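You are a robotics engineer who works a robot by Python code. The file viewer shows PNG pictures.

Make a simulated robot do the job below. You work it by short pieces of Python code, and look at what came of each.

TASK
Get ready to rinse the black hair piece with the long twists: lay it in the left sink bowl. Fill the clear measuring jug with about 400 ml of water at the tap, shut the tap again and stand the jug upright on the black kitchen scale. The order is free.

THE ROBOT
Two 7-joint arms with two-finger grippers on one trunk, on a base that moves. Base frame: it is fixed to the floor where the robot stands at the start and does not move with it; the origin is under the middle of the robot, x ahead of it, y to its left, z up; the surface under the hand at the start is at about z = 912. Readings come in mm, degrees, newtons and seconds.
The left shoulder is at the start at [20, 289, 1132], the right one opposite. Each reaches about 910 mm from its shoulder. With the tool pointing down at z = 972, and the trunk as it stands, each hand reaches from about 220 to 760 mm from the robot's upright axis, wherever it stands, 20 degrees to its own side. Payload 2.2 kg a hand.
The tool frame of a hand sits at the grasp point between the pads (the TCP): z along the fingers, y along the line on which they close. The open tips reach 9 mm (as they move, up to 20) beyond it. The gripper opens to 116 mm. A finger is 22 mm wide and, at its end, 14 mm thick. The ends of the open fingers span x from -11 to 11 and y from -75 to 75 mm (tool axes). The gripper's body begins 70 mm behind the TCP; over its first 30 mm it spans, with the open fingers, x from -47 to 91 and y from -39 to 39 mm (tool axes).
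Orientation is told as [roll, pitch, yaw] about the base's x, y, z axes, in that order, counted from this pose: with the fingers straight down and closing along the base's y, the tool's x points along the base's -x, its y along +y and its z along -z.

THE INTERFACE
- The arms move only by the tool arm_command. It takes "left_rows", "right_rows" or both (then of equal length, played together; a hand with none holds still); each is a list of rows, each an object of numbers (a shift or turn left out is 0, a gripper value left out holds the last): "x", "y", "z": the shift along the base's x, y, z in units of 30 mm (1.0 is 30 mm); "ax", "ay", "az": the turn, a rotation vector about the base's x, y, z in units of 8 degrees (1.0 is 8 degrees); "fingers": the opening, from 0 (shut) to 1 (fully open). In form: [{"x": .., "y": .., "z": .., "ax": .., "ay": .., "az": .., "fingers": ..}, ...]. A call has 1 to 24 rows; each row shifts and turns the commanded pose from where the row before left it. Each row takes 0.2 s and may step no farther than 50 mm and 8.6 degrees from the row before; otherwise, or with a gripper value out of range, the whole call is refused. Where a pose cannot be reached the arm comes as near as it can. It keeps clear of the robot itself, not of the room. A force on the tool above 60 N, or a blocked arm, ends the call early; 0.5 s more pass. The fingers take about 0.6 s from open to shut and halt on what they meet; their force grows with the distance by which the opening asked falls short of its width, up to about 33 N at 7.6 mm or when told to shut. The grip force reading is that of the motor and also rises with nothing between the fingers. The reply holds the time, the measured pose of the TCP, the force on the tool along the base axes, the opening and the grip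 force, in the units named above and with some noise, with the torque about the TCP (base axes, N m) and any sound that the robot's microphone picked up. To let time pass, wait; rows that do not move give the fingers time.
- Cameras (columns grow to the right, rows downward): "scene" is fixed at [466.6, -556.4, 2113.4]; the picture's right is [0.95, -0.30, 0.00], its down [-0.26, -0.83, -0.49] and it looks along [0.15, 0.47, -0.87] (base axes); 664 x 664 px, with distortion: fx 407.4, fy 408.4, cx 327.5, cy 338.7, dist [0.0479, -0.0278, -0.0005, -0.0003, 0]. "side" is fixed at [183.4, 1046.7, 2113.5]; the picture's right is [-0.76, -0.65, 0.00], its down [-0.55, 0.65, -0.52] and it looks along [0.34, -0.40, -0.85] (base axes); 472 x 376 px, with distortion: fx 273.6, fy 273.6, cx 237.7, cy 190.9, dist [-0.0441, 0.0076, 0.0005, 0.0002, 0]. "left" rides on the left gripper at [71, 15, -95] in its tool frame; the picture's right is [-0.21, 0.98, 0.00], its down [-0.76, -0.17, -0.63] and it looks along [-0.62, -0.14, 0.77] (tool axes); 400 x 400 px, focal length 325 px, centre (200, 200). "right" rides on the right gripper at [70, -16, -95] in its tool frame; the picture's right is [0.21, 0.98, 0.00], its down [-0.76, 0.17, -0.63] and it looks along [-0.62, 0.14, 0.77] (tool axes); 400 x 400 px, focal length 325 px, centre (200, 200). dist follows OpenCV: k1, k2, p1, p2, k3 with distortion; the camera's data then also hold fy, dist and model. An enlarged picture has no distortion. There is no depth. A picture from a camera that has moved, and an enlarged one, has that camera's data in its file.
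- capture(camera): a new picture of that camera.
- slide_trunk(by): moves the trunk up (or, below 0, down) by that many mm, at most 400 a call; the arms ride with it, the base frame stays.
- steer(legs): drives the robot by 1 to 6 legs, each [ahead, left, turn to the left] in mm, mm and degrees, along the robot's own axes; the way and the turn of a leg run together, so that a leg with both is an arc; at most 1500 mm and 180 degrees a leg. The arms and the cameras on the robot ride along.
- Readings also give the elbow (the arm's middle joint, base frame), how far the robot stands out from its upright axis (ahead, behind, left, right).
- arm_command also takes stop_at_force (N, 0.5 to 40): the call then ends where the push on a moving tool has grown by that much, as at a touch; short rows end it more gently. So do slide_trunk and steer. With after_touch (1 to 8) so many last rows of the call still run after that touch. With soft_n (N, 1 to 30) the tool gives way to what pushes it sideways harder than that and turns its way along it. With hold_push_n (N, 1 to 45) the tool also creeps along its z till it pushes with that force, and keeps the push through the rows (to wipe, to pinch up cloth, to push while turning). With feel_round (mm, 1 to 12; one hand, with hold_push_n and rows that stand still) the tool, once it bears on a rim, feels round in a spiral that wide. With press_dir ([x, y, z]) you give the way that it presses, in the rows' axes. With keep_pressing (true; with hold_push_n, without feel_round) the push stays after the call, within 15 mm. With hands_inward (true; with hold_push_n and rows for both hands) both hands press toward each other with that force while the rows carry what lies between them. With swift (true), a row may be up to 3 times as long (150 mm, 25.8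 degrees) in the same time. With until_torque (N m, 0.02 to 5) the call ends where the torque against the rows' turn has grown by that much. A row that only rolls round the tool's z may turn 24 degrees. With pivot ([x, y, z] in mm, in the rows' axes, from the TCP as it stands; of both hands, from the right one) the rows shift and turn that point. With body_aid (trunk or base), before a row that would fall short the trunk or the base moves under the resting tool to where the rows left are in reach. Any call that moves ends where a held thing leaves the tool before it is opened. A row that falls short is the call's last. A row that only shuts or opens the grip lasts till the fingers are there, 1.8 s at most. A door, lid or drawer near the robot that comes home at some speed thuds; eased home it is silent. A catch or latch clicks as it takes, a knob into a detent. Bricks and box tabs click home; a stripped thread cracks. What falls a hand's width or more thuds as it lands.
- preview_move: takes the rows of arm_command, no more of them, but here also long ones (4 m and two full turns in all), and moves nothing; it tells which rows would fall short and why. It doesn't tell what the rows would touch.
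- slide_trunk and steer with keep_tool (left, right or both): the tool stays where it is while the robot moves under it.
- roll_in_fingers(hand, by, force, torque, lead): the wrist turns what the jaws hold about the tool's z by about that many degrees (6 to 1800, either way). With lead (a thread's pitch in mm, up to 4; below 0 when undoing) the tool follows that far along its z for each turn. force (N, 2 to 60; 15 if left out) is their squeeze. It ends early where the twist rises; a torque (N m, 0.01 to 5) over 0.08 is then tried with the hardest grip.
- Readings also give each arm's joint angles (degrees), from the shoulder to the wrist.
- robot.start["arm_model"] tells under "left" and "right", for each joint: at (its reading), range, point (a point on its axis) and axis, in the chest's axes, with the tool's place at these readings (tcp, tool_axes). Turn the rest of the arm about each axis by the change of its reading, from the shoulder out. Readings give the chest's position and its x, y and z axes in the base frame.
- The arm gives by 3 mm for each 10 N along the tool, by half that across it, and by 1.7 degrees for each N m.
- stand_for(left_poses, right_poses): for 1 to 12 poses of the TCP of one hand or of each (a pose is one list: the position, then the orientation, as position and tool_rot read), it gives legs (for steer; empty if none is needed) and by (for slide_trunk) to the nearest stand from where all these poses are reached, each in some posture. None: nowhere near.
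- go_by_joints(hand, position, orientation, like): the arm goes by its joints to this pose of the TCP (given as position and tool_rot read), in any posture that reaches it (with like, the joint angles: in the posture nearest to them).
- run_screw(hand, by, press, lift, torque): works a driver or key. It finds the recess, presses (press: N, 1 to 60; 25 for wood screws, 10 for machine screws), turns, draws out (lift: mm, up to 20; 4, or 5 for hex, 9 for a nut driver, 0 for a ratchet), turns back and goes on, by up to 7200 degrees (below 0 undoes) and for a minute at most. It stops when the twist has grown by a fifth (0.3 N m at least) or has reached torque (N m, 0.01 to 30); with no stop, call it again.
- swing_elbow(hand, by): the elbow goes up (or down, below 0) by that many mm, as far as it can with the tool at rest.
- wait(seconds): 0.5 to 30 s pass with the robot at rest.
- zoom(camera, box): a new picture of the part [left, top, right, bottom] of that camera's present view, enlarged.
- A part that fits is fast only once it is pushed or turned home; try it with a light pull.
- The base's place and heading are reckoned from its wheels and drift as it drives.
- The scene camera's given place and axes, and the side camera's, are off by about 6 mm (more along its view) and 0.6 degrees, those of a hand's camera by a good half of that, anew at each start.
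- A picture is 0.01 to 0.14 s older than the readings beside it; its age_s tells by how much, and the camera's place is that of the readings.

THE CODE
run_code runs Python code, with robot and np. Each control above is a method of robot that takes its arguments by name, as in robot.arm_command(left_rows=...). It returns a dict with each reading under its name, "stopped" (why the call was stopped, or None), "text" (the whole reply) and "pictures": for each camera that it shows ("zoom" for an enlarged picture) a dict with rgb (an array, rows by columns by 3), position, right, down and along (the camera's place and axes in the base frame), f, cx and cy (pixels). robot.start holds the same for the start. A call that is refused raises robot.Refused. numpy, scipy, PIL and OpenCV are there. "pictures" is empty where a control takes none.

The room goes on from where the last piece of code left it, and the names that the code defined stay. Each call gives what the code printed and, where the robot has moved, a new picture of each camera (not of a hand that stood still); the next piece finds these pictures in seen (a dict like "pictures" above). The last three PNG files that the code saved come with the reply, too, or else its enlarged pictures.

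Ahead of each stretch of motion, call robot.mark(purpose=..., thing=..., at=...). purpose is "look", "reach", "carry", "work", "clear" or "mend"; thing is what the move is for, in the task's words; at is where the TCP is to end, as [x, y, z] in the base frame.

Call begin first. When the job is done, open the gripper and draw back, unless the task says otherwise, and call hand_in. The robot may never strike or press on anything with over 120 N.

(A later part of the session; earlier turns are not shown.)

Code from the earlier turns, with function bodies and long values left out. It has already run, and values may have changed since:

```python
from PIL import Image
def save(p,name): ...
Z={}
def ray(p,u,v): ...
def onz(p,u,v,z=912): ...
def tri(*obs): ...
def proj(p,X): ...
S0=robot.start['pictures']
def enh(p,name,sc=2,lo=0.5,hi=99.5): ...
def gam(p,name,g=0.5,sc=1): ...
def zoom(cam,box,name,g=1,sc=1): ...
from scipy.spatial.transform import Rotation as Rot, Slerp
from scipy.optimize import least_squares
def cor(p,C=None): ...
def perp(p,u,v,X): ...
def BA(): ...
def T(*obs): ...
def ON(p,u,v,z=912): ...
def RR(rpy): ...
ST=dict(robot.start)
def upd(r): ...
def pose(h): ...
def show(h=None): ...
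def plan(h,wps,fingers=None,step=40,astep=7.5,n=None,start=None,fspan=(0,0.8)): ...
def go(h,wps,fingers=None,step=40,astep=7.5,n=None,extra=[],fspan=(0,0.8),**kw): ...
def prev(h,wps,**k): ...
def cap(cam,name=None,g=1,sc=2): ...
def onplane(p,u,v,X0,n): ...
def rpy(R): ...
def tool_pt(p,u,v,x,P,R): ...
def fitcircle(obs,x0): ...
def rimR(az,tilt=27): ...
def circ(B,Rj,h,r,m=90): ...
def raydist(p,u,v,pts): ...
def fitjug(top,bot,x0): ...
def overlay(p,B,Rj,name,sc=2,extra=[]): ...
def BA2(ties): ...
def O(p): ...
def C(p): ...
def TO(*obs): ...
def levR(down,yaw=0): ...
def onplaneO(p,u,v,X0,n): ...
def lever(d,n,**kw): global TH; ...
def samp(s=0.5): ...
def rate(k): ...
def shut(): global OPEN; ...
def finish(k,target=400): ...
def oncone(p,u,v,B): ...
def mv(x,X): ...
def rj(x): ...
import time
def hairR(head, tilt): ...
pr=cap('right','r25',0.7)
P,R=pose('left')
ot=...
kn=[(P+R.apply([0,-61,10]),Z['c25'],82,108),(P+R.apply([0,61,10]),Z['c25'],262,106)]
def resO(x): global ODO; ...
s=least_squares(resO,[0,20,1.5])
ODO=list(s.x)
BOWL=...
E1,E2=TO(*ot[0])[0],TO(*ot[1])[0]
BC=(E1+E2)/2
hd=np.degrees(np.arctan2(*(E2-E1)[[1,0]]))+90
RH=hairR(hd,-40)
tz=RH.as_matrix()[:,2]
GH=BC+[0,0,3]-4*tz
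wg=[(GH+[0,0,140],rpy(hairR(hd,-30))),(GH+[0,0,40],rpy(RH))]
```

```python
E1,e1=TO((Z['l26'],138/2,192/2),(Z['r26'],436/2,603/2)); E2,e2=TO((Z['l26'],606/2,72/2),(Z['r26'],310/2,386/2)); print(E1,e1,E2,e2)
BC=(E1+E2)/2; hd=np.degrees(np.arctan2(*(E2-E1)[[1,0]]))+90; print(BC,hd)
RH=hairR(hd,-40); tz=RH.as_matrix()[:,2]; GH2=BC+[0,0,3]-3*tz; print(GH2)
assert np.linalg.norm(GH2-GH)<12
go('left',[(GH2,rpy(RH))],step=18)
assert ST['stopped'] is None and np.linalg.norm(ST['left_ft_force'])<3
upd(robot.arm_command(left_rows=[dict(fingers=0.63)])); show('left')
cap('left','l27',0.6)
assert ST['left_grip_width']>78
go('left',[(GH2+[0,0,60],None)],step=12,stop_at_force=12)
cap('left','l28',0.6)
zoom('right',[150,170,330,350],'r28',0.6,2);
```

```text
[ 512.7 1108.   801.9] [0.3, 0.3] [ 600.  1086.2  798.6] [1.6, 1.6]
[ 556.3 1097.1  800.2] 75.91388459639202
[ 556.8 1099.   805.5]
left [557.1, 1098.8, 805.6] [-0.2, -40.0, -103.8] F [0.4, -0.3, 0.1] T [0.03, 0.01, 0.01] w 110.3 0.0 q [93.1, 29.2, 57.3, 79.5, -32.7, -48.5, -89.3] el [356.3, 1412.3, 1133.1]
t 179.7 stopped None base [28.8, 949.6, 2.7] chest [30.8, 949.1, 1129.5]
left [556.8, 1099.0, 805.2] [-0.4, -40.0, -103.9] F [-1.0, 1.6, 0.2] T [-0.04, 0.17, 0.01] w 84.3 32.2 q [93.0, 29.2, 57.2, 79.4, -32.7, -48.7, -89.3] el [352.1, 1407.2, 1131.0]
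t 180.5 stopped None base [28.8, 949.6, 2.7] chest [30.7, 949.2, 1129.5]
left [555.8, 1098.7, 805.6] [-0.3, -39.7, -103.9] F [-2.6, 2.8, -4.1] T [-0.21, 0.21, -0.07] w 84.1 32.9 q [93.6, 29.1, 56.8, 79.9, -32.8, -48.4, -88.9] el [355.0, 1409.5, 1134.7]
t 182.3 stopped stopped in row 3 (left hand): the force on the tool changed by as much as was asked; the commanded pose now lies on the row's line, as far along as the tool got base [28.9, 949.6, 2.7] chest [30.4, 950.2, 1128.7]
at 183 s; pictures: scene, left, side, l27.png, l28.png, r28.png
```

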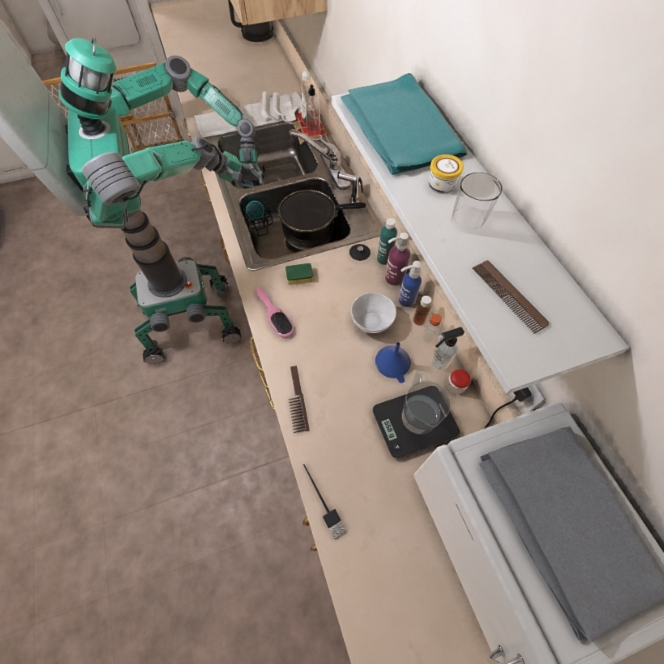

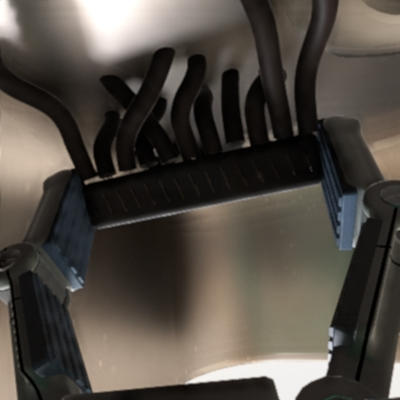

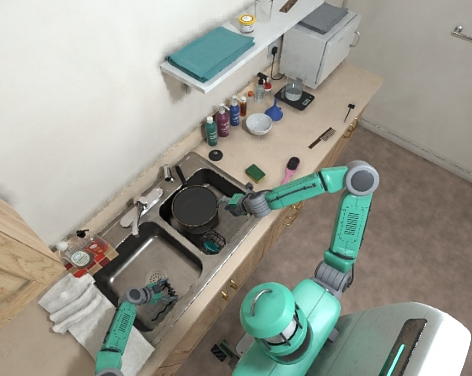

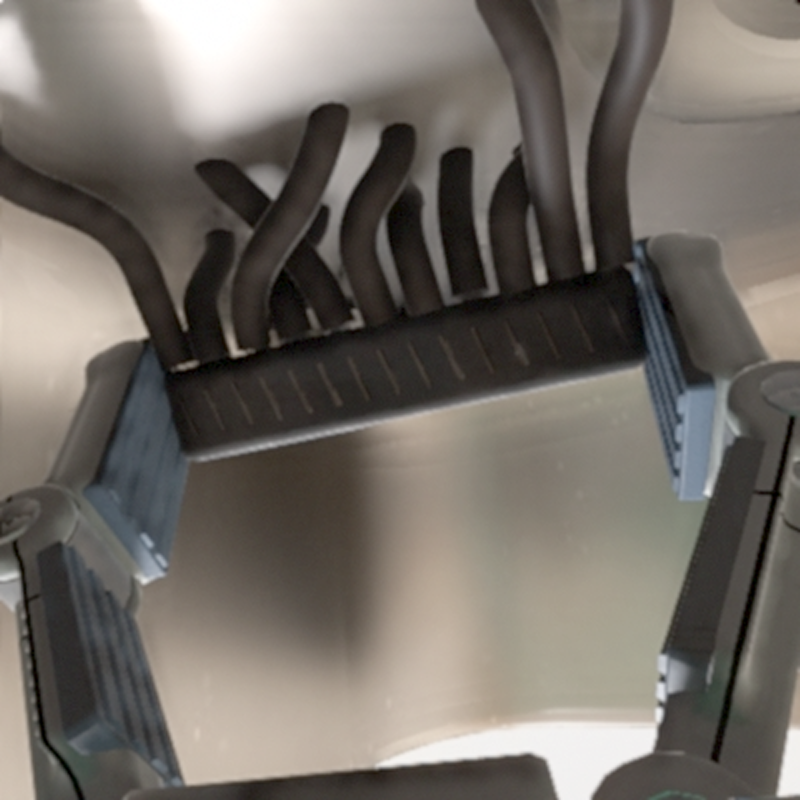

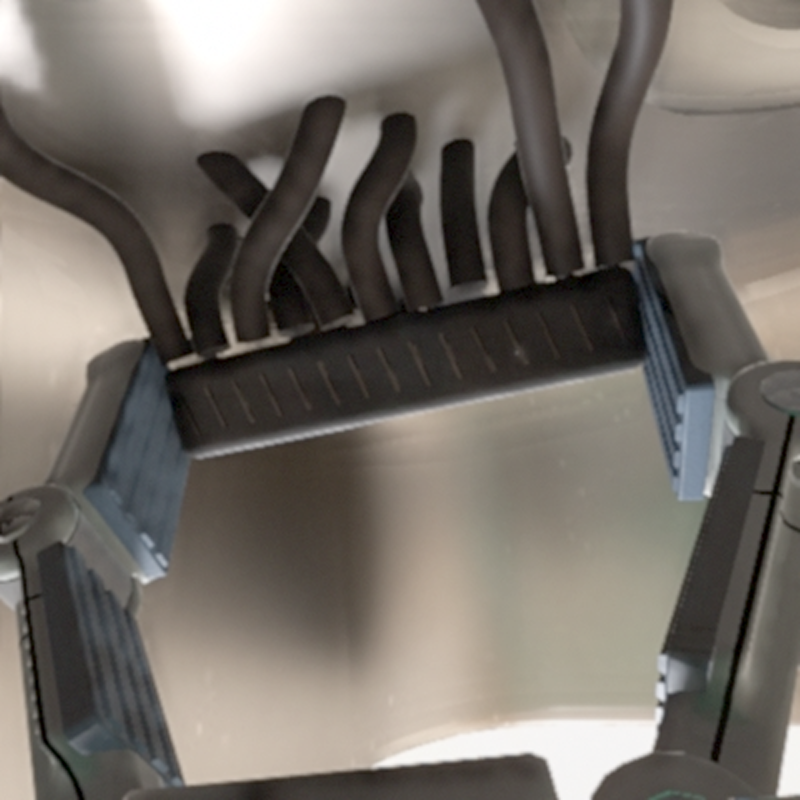

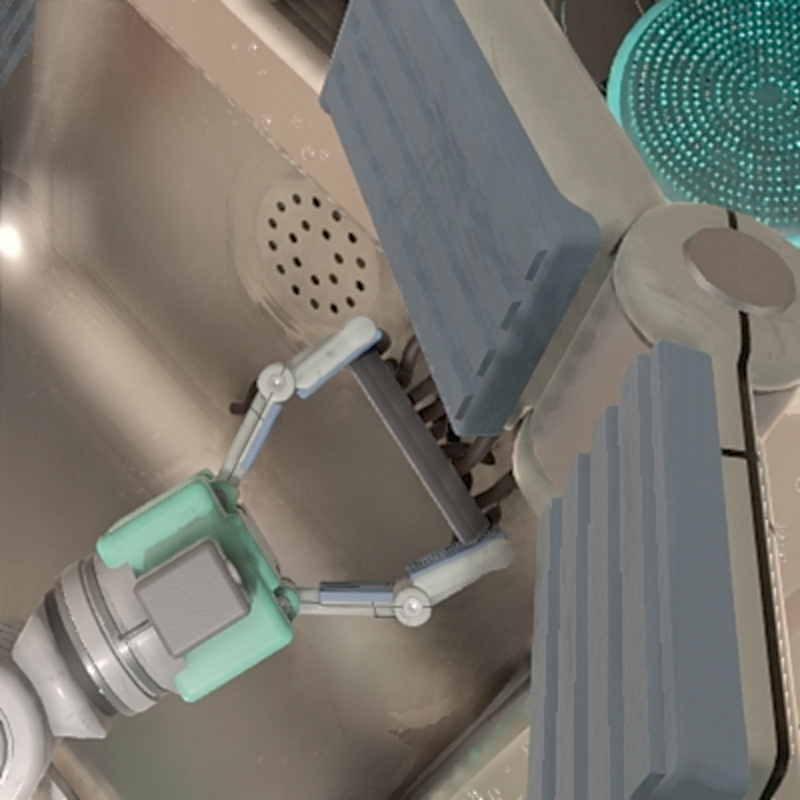

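```python
def st(s=0.5):
    r=upd(robot.wait(seconds=s)); print(r['clock'],r['left_position'],r['left_mean force'],r['left_ft_torque'],r['left_grip_width']); return r
st()
robot.mark(purpose='mend',thing='black hair piece with the long twists',at=[557,1099,1030])
upd(robot.arm_command(left_rows=[dict(z=4/30)]*3,stop_at_force=22)); show('left')
cap('left','l29',0.6)
st();st();st()
cap('left','l30',0.6);
```

```text
186.0 [555.7, 1100.9, 806.1] [-1.4, 0.48, -4.95] [0.06, 0.24, -0.12] 84.1
left [555.1, 1099.0, 811.3] [-0.4, -39.9, -104.0] F [-0.4, -0.1, -7.3] T [-0.24, 0.07, 0.07] w 82.8 32.8 q [94.2, 29.5, 56.8, 80.5, -32.5, -48.6, -88.9] el [355.6, 1412.8, 1136.4]
t 187.5 stopped stopped in row 3 (left hand): the force on the tool changed by as much as was asked; the commanded pose now lies on the row's line, as far along as the tool got base [28.9, 949.6, 2.7] chest [31.5, 948.7, 1128.3]
188.4 [555.4, 1098.6, 811.6] [0.36, 0.27, -6.59] [-0.01, 0.04, -0.05] 82.8
189.0 [556.9, 1100.3, 812.3] [0.04, 0.4, -5.41] [-0.02, 0.14, -0.02] 82.8
189.6 [555.5, 1099.0, 811.1] [-0.22, 0.47, -4.79] [-0.08, -0.07, -0.01] 83.3
at 190 s; pictures: scene, left, side, l29.png, l30.png
```

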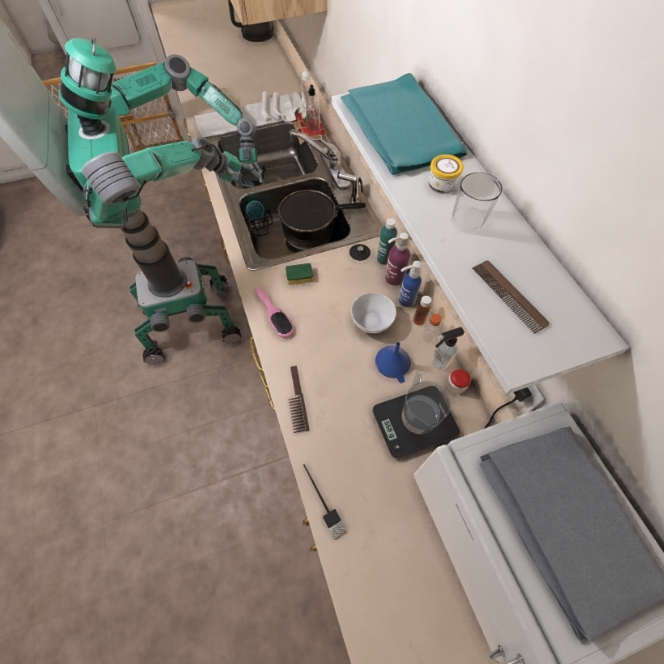

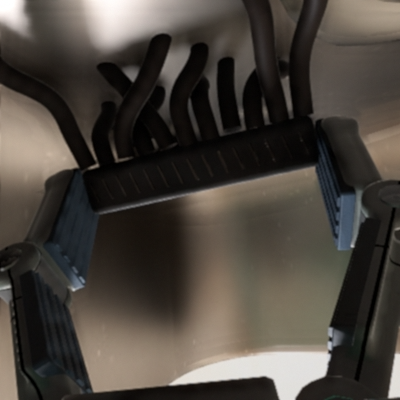

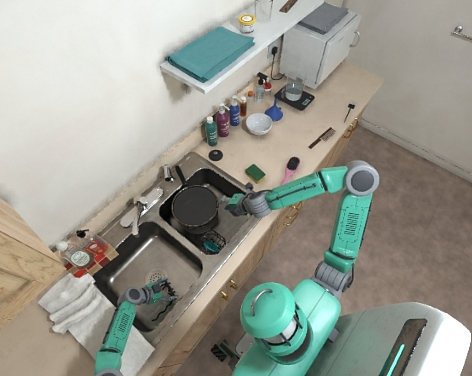

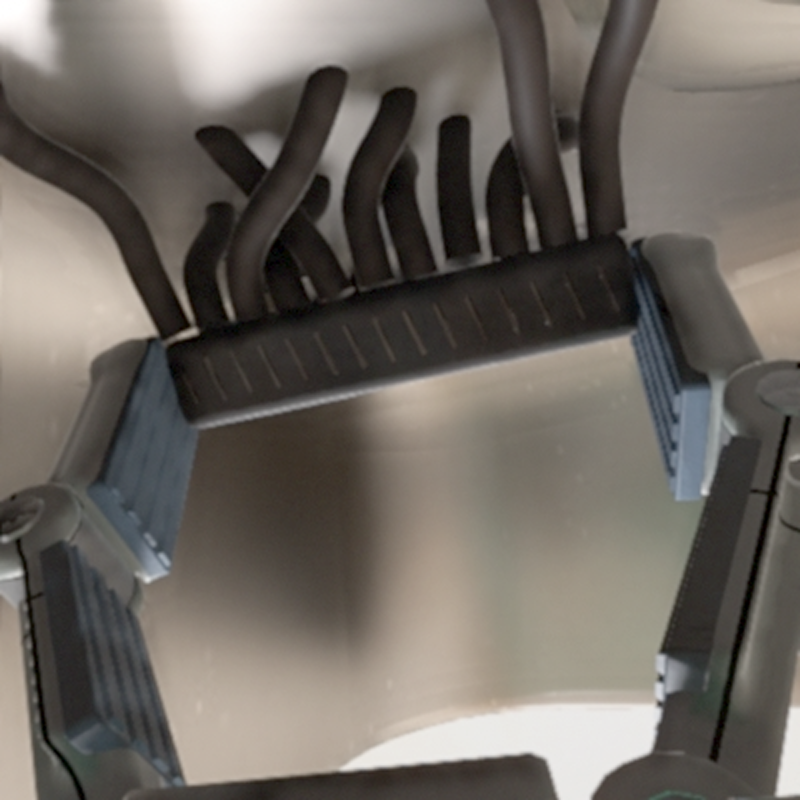

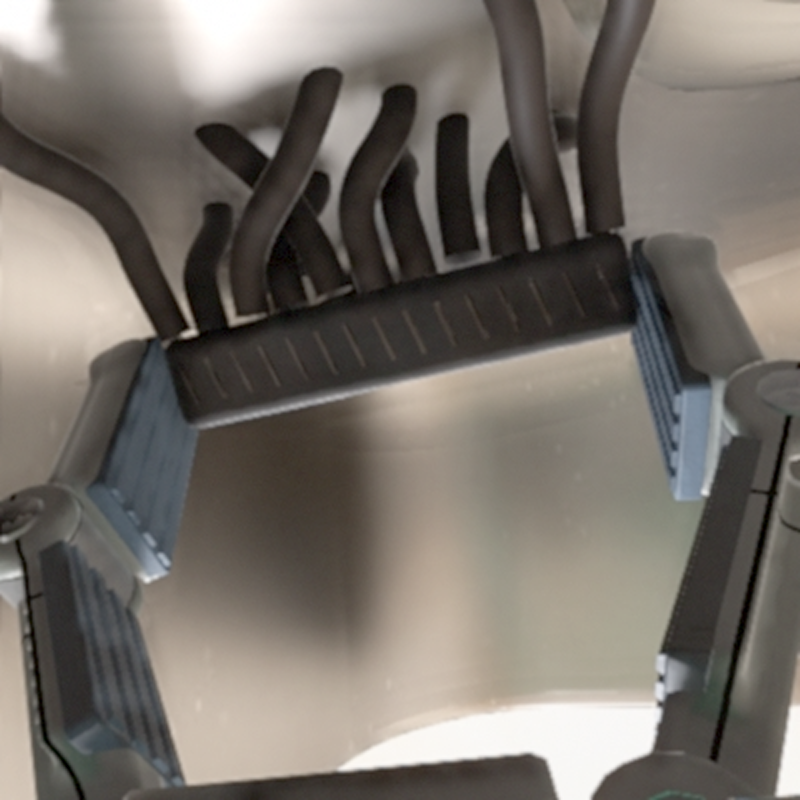

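```python
nH=np.array([np.cos(np.radians(hd)),np.sin(np.radians(hd)),0])
GH3=GH2+[0,0,-9]-1.5*nH
robot.mark(purpose='mend',thing='black hair piece with the long twists',at=GH3.tolist())
upd(robot.arm_command(left_rows=[dict(fingers=0.88)]))
go('left',[(GH3,rpy(RH))],step=10)
upd(robot.arm_command(left_rows=[dict(fingers=0.63)])); show('left')
st()
cap('left','l31',0.6)
zoom('right',[150,170,330,350],'r31',0.6,2);
```

```text
left [557.3, 1098.2, 797.7] [0.2, -40.0, -104.3] F [0.1, -0.4, 0.8] T [0.02, 0.04, 0.0] w 100.9 0.1 q [92.5, 28.8, 56.9, 78.8, -32.4, -48.0, -90.3] el [353.4, 1410.0, 1126.1]
t 192.8 stopped None base [28.8, 949.6, 2.7] chest [30.2, 949.7, 1129.3]
left [557.7, 1098.0, 798.3] [0.1, -40.0, -104.3] F [-2.0, 0.6, 1.2] T [0.02, 0.03, -0.01] w 84.7 32.9 q [92.6, 28.9, 56.9, 78.9, -32.4, -48.2, -90.3] el [353.0, 1409.3, 1129.0]
t 193.8 stopped None base [28.8, 949.6, 2.7] chest [29.8, 949.7, 1129.3]
194.4 [557.9, 1098.0, 798.3] [-1.09, 0.11, 2.36] [0.0, 0.07, 0.0] 84.7
at 195 s; pictures: scene, left, side, l31.png, r31.png
```

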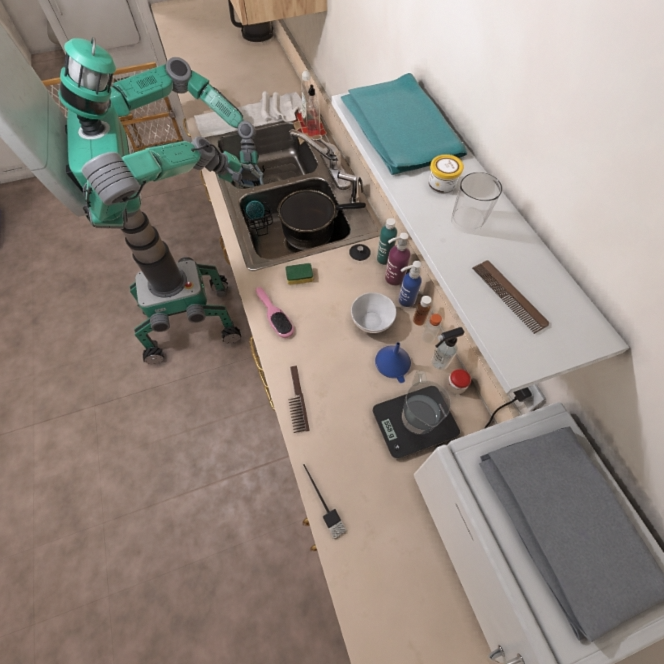

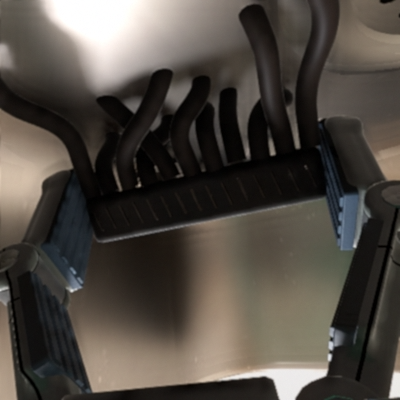

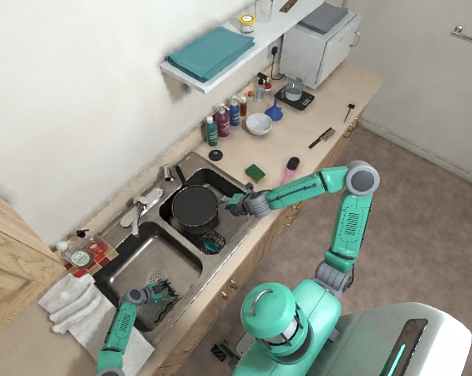

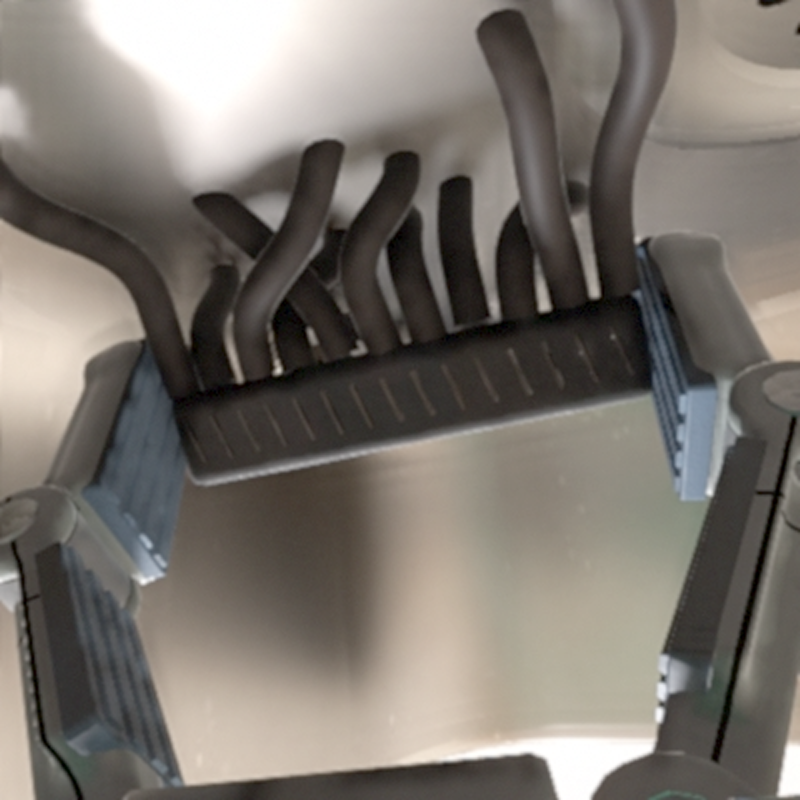

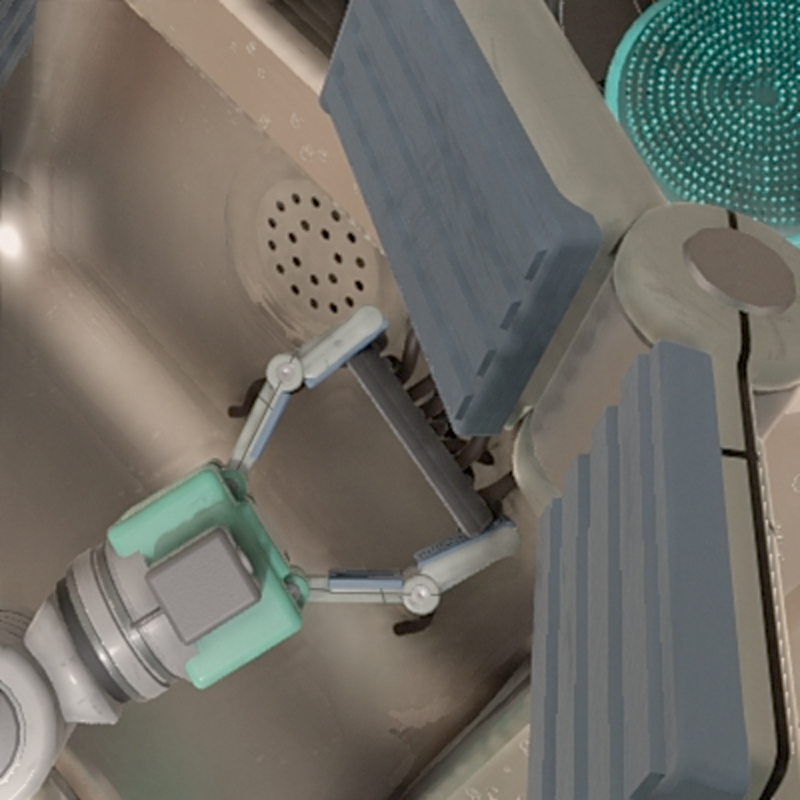

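```python
robot.mark(purpose='mend',thing='black hair piece with the long twists',at=(GH3+[36,0,2]).tolist())
upd(robot.arm_command(left_rows=[dict(x=4/30,z=0.2/30)]*9,stop_at_force=25)); show('left')
st()
cap('left','l32',0.6)
zoom('right',[150,170,330,350],'r32',0.6,2);
```

```text
left [567.1, 1100.0, 794.8] [-1.9, -40.0, -103.7] F [-12.7, 2.4, 4.7] T [-0.05, 0.16, 0.03] w 84.9 32.9 q [91.1, 26.6, 57.4, 73.5, -30.9, -51.9, -91.7] el [361.8, 1394.5, 1119.7]
t 197.1 stopped stopped in row 8 (left hand): the force on the tool changed by as much as was asked; the commanded pose now lies on the row's line, as far along as the tool got base [28.9, 949.6, 2.7] chest [28.4, 950.1, 1128.6]
197.7 [567.1, 1099.9, 794.9] [-11.58, 2.29, 3.63] [0.05, 0.11, 0.08] 84.8
at 198 s; pictures: scene, left, side, l32.png, r32.png
```

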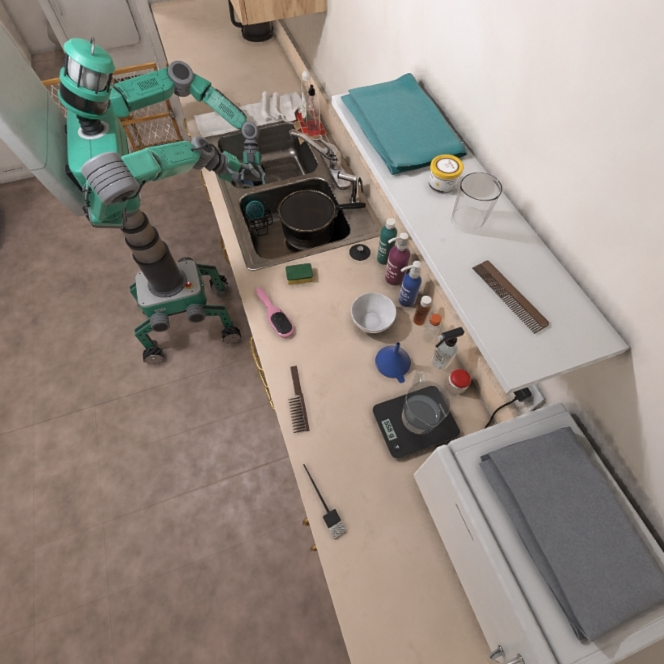

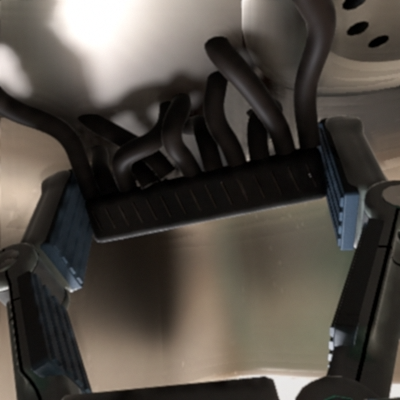

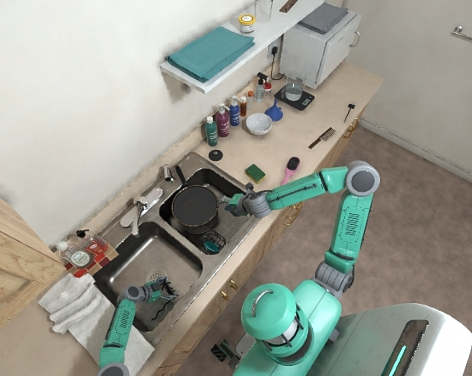

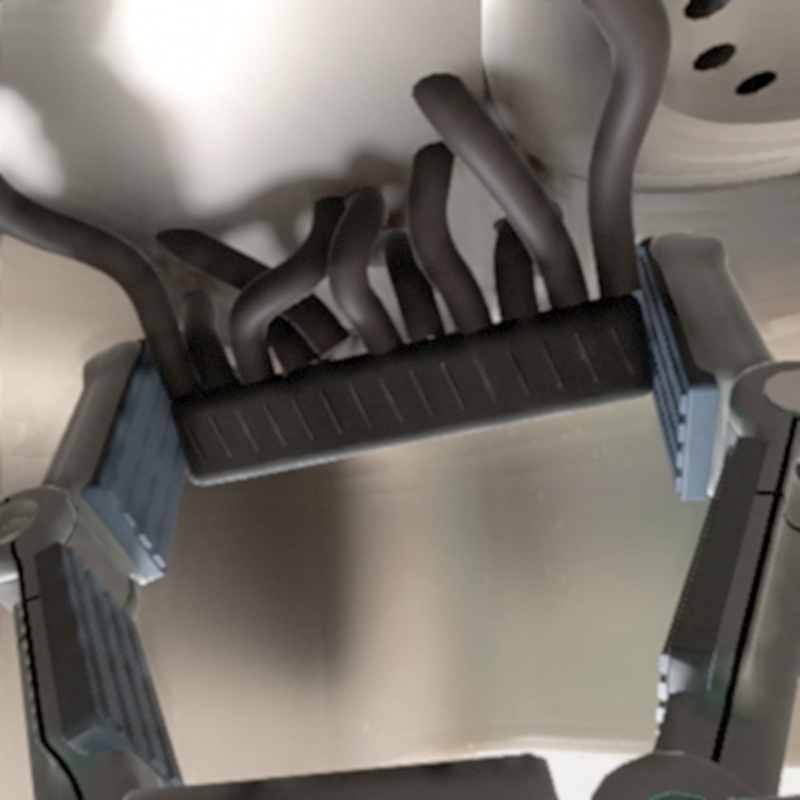

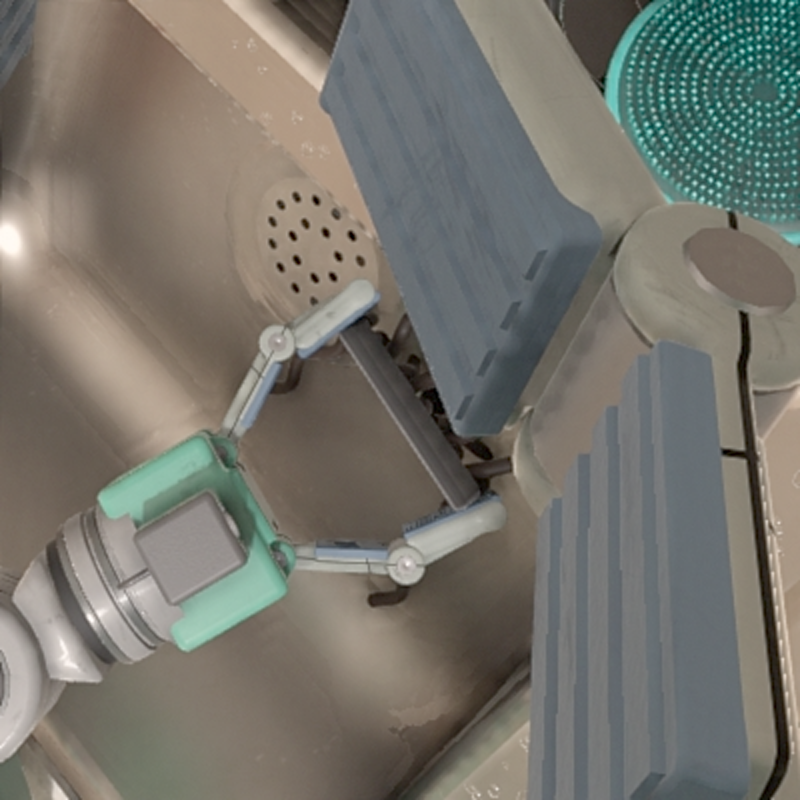

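```python
robot.mark(purpose='mend',thing='black hair piece with the long twists',at=[562,1099,783])
P,R=pose('left')
# the commanded pose is about 3 mm beyond the measured one under the present sideways load
go('left',[([561,1099,782],rpy(Rot.from_rotvec(R.as_matrix()[:,1]*0)*hairR(hd,-31)))],n=8,stop_at_force=24)
st()
cap('left','l33',0.6)
zoom('right',[150,170,330,350],'r33',0.6,2);
```

```text
left [567.4, 1097.6, 787.3] [0.9, -31.0, -104.2] F [-2.8, 0.1, 15.1] T [0.08, 0.08, -0.08] w 84.8 32.3 q [96.5, 23.9, 50.8, 78.7, -36.6, -44.6, -84.0] el [366.3, 1381.3, 1148.0]
t 200.5 stopped None base [28.8, 949.6, 2.7] chest [28.3, 948.2, 1128.7]
201.1 [567.2, 1097.2, 786.5] [-2.7, 0.11, 14.67] [-0.01, 0.03, -0.02] 84.8
at 202 s; pictures: scene, left, side, l33.png, r33.png
```

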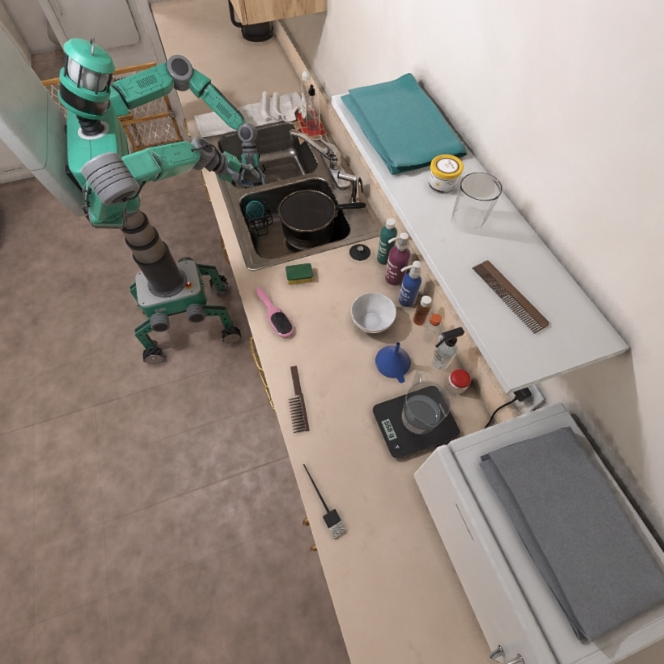

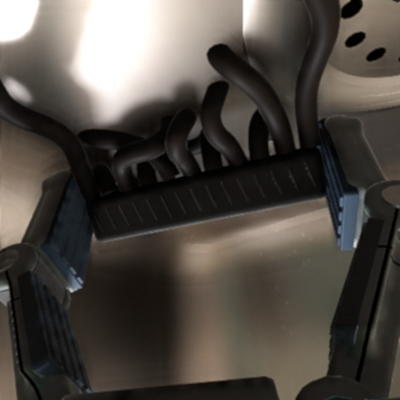

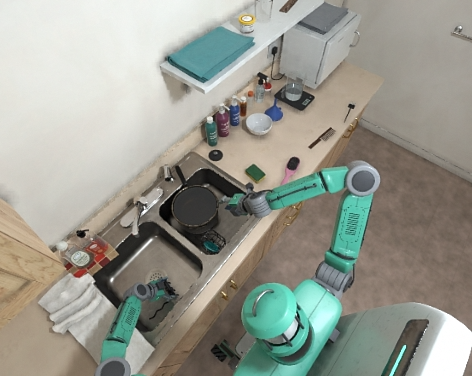

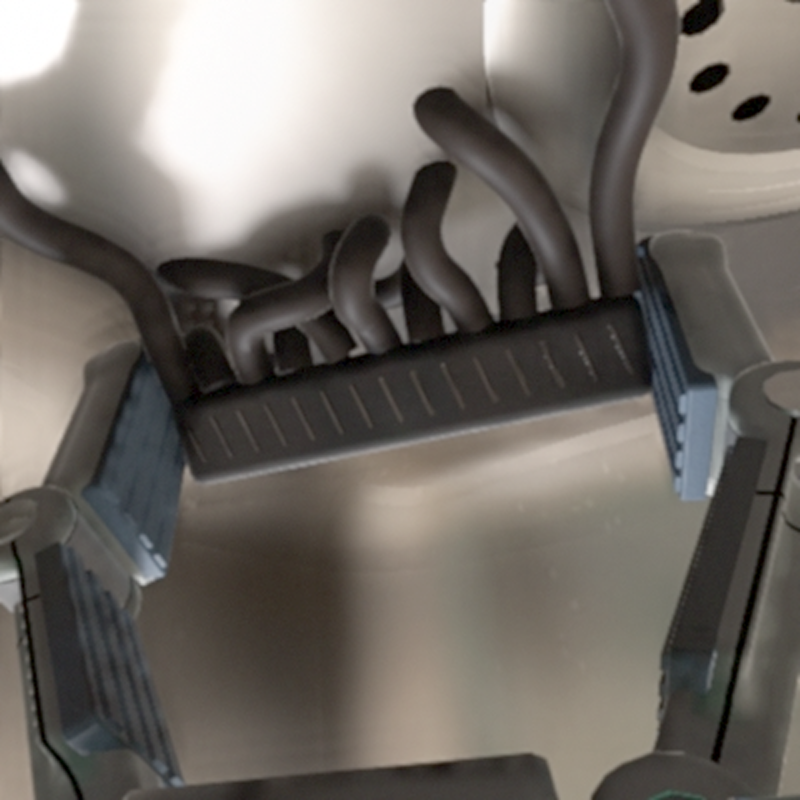

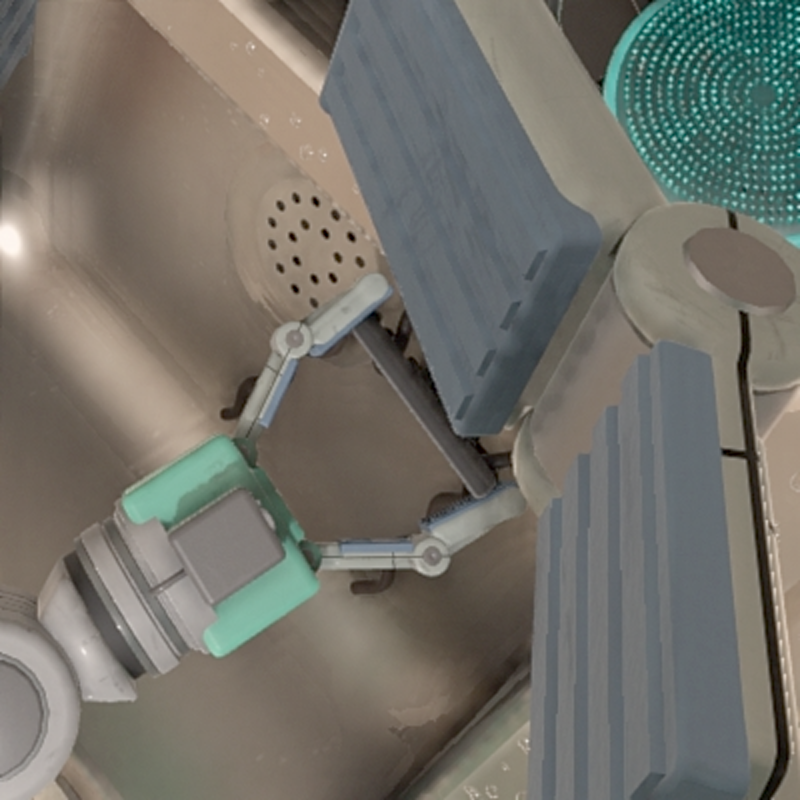

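```python
robot.mark(purpose='clear',thing='black hair piece with the long twists',at=[530,1090,1090])
upd(robot.arm_command(left_rows=[dict(z=4/30,fingers=0.75),dict(fingers=0.97)])); show('left')
assert ST['left_grip_width']>100
P,R=pose('left')
go('left',[(P+[0,0,70],None),(P+[0,-10,190],rpy(hairR(hd,-10))),([540,1060,1090],rpy(hairR(hd,5)))],step=32)
fr=[];PP=[]
for i in range(9):
    r=robot.zoom(camera='side',box=[152,272,190,306]); fr.append((255*(np.asarray(r['pictures']['zoom']['rgb'])/255.)**0.6).astype(np.uint8)); time.sleep(0.15)
Image.fromarray(np.vstack([np.hstack(fr[3*i:3*i+3]) for i in range(3)])).save('hairseq.png')
zoom('right',[170,190,310,330],'r34',0.6,2);
```

```text
left [567.3, 1097.2, 785.2] [0.8, -31.1, -104.0] F [-0.9, -0.1, 0.6] T [0.02, 0.01, -0.01] w 110.9 0.1 q [96.3, 23.9, 50.7, 78.8, -36.6, -44.4, -84.1] el [364.9, 1383.1, 1147.9]
t 202.7 stopped None base [28.9, 949.6, 2.7] chest [30.5, 949.9, 1129.4]
left [539.9, 1059.7, 1088.8] [0.0, 4.9, -104.1] F [0.0, 0.5, 0.6] T [0.03, 0.0, -0.03] w 110.9 0.0 q [137.8, 5.5, 46.4, 83.9, -39.1, -73.1, -57.1] el [288.7, 1264.5, 1387.4]
t 205.6 stopped None base [28.8, 949.6, 2.7] chest [30.6, 948.8, 1129.2]
at 209 s; pictures: scene, left, side, hairseq.png, r34.png
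```

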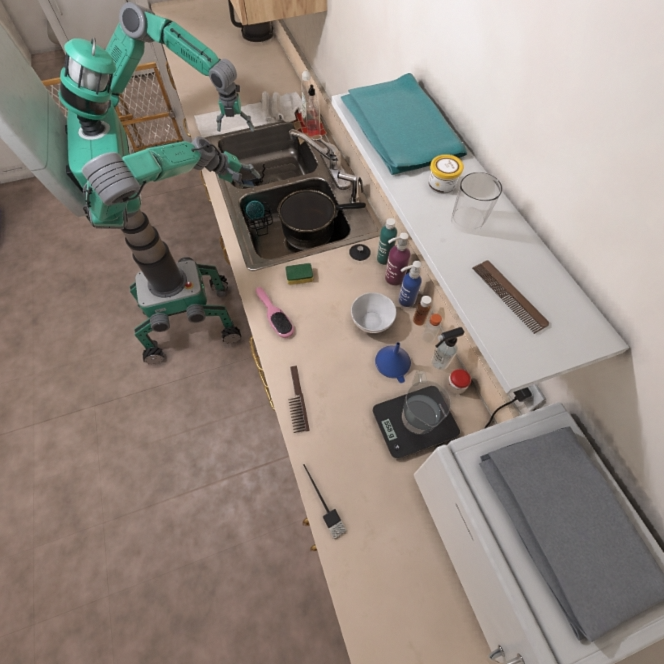

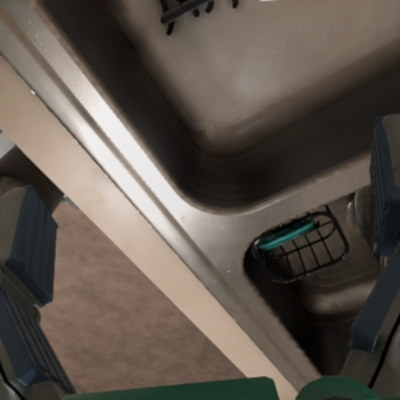

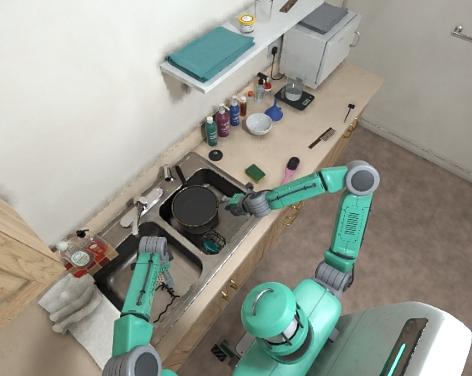

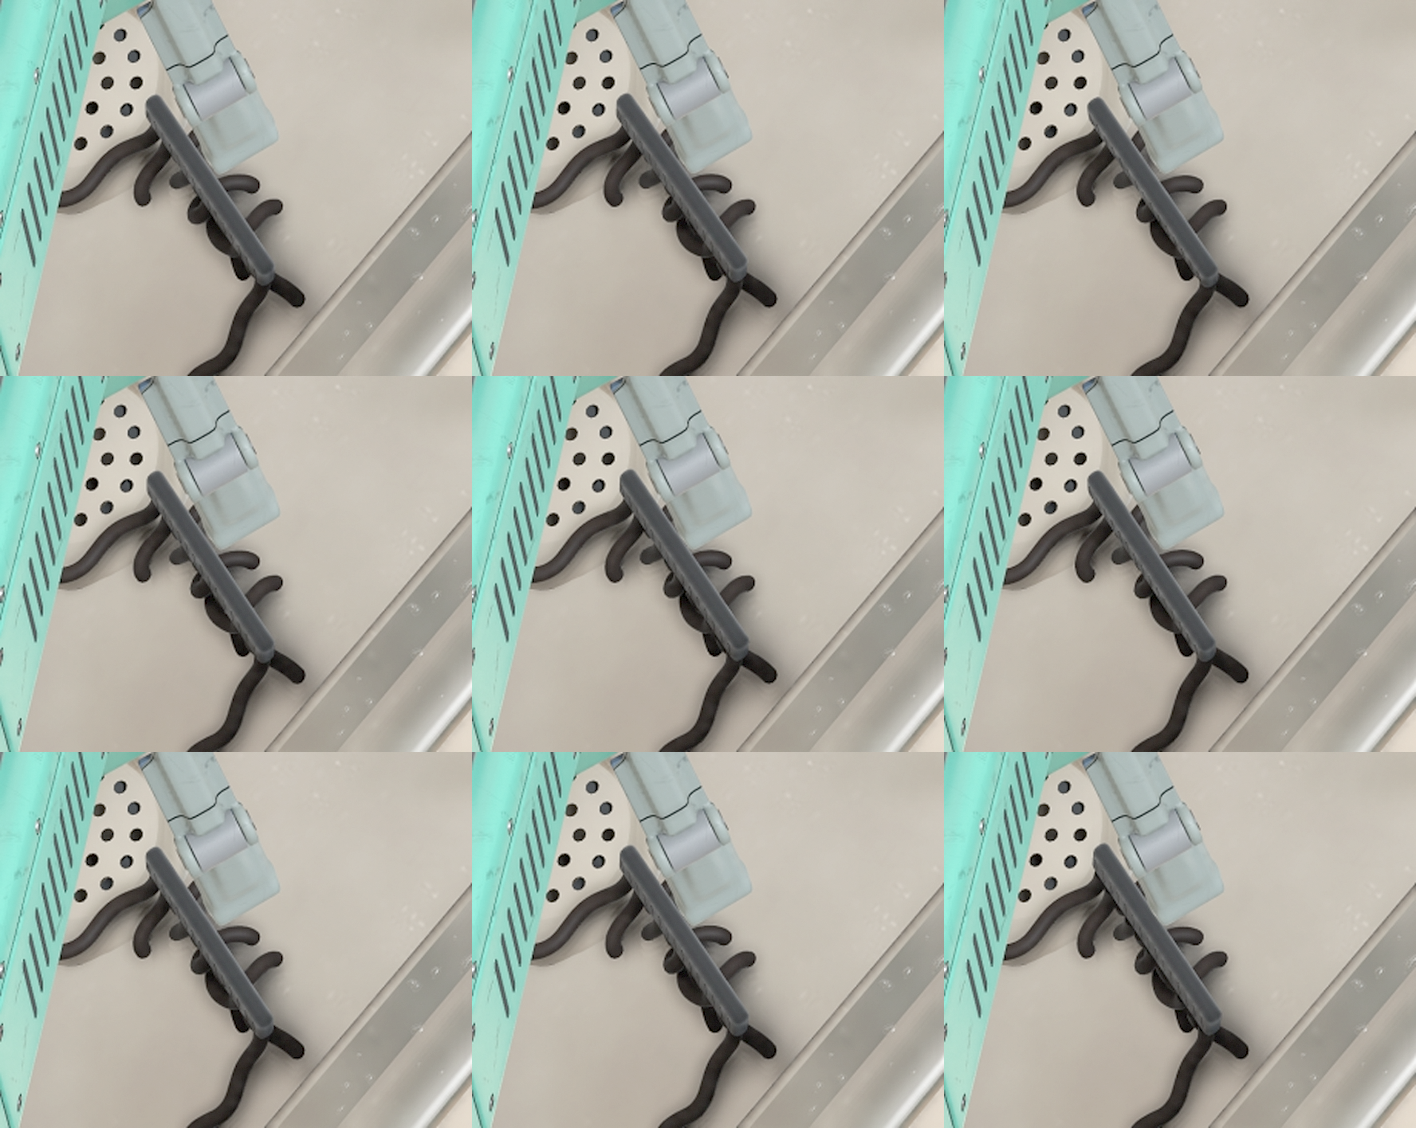

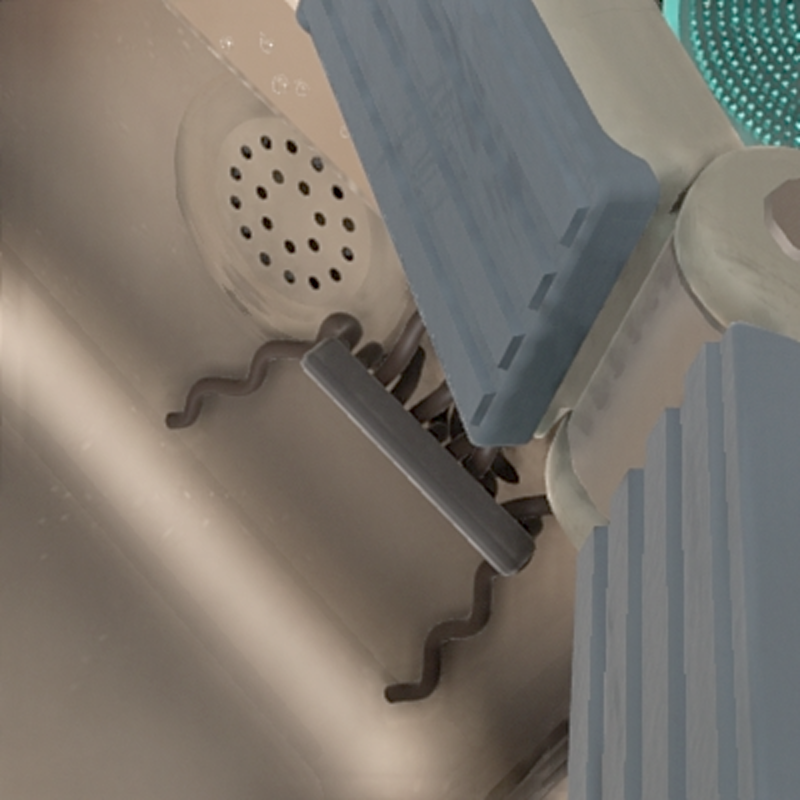

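```python
zoom('scene',[275,110,375,210],'tap3')
zoom('scene',[270,200,510,480],'final')
p=cap('scene')
d=np.abs(np.asarray(p['rgb']).astype(int)-np.asarray(S0['scene']['rgb']).astype(int)).max(2)
Image.fromarray(np.clip(d*3,0,255).astype(np.uint8)).save('diff.png')
```

```text
at 212 s; pictures: tap3.png, final.png, diff.png
```

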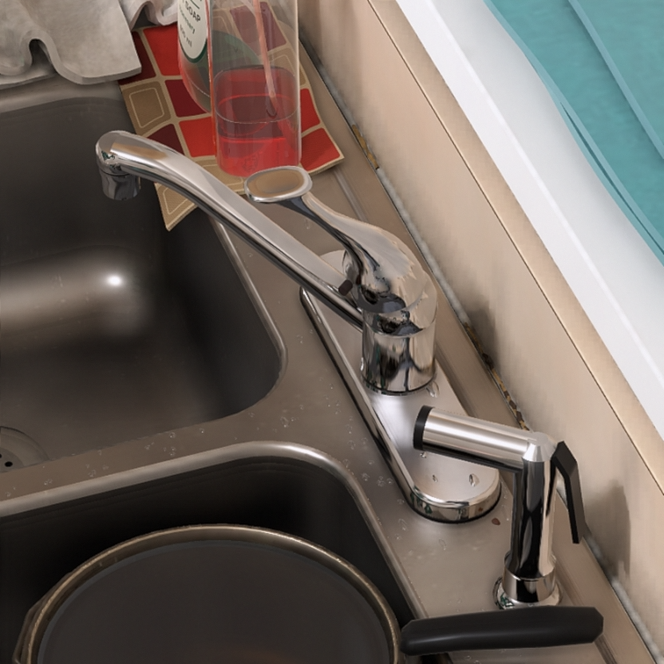

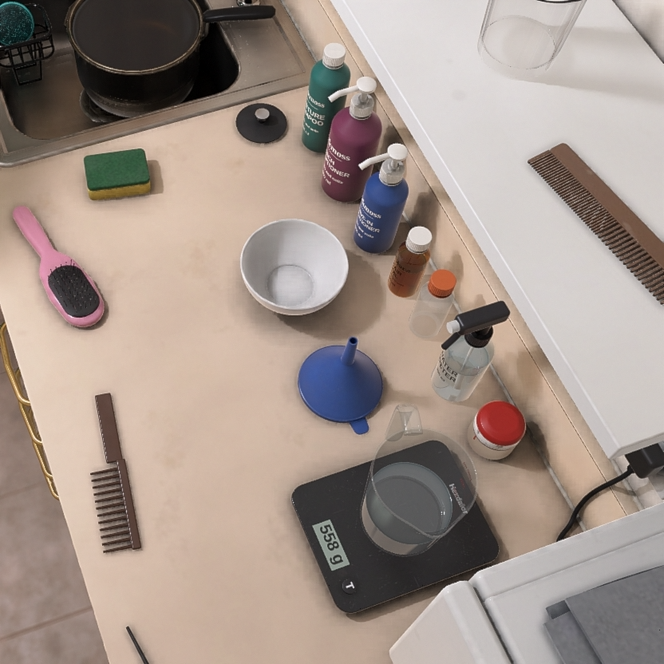

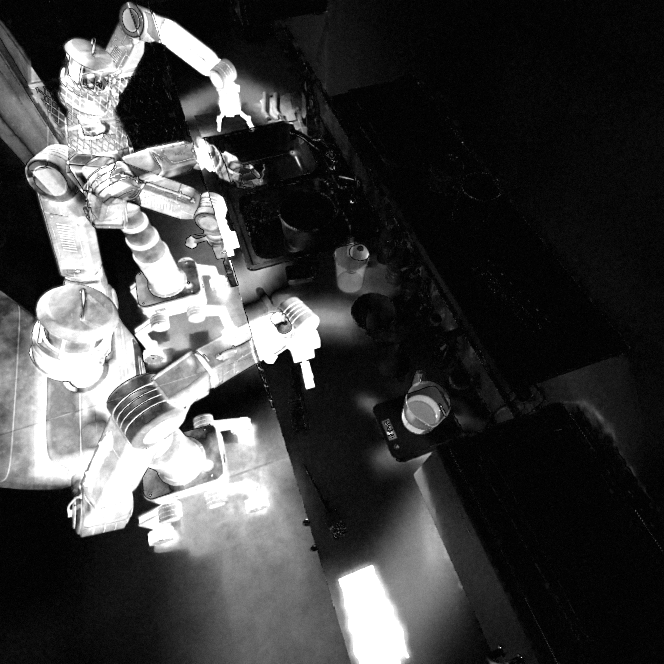

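Request:
hand_in()

```text
Handed in.
```

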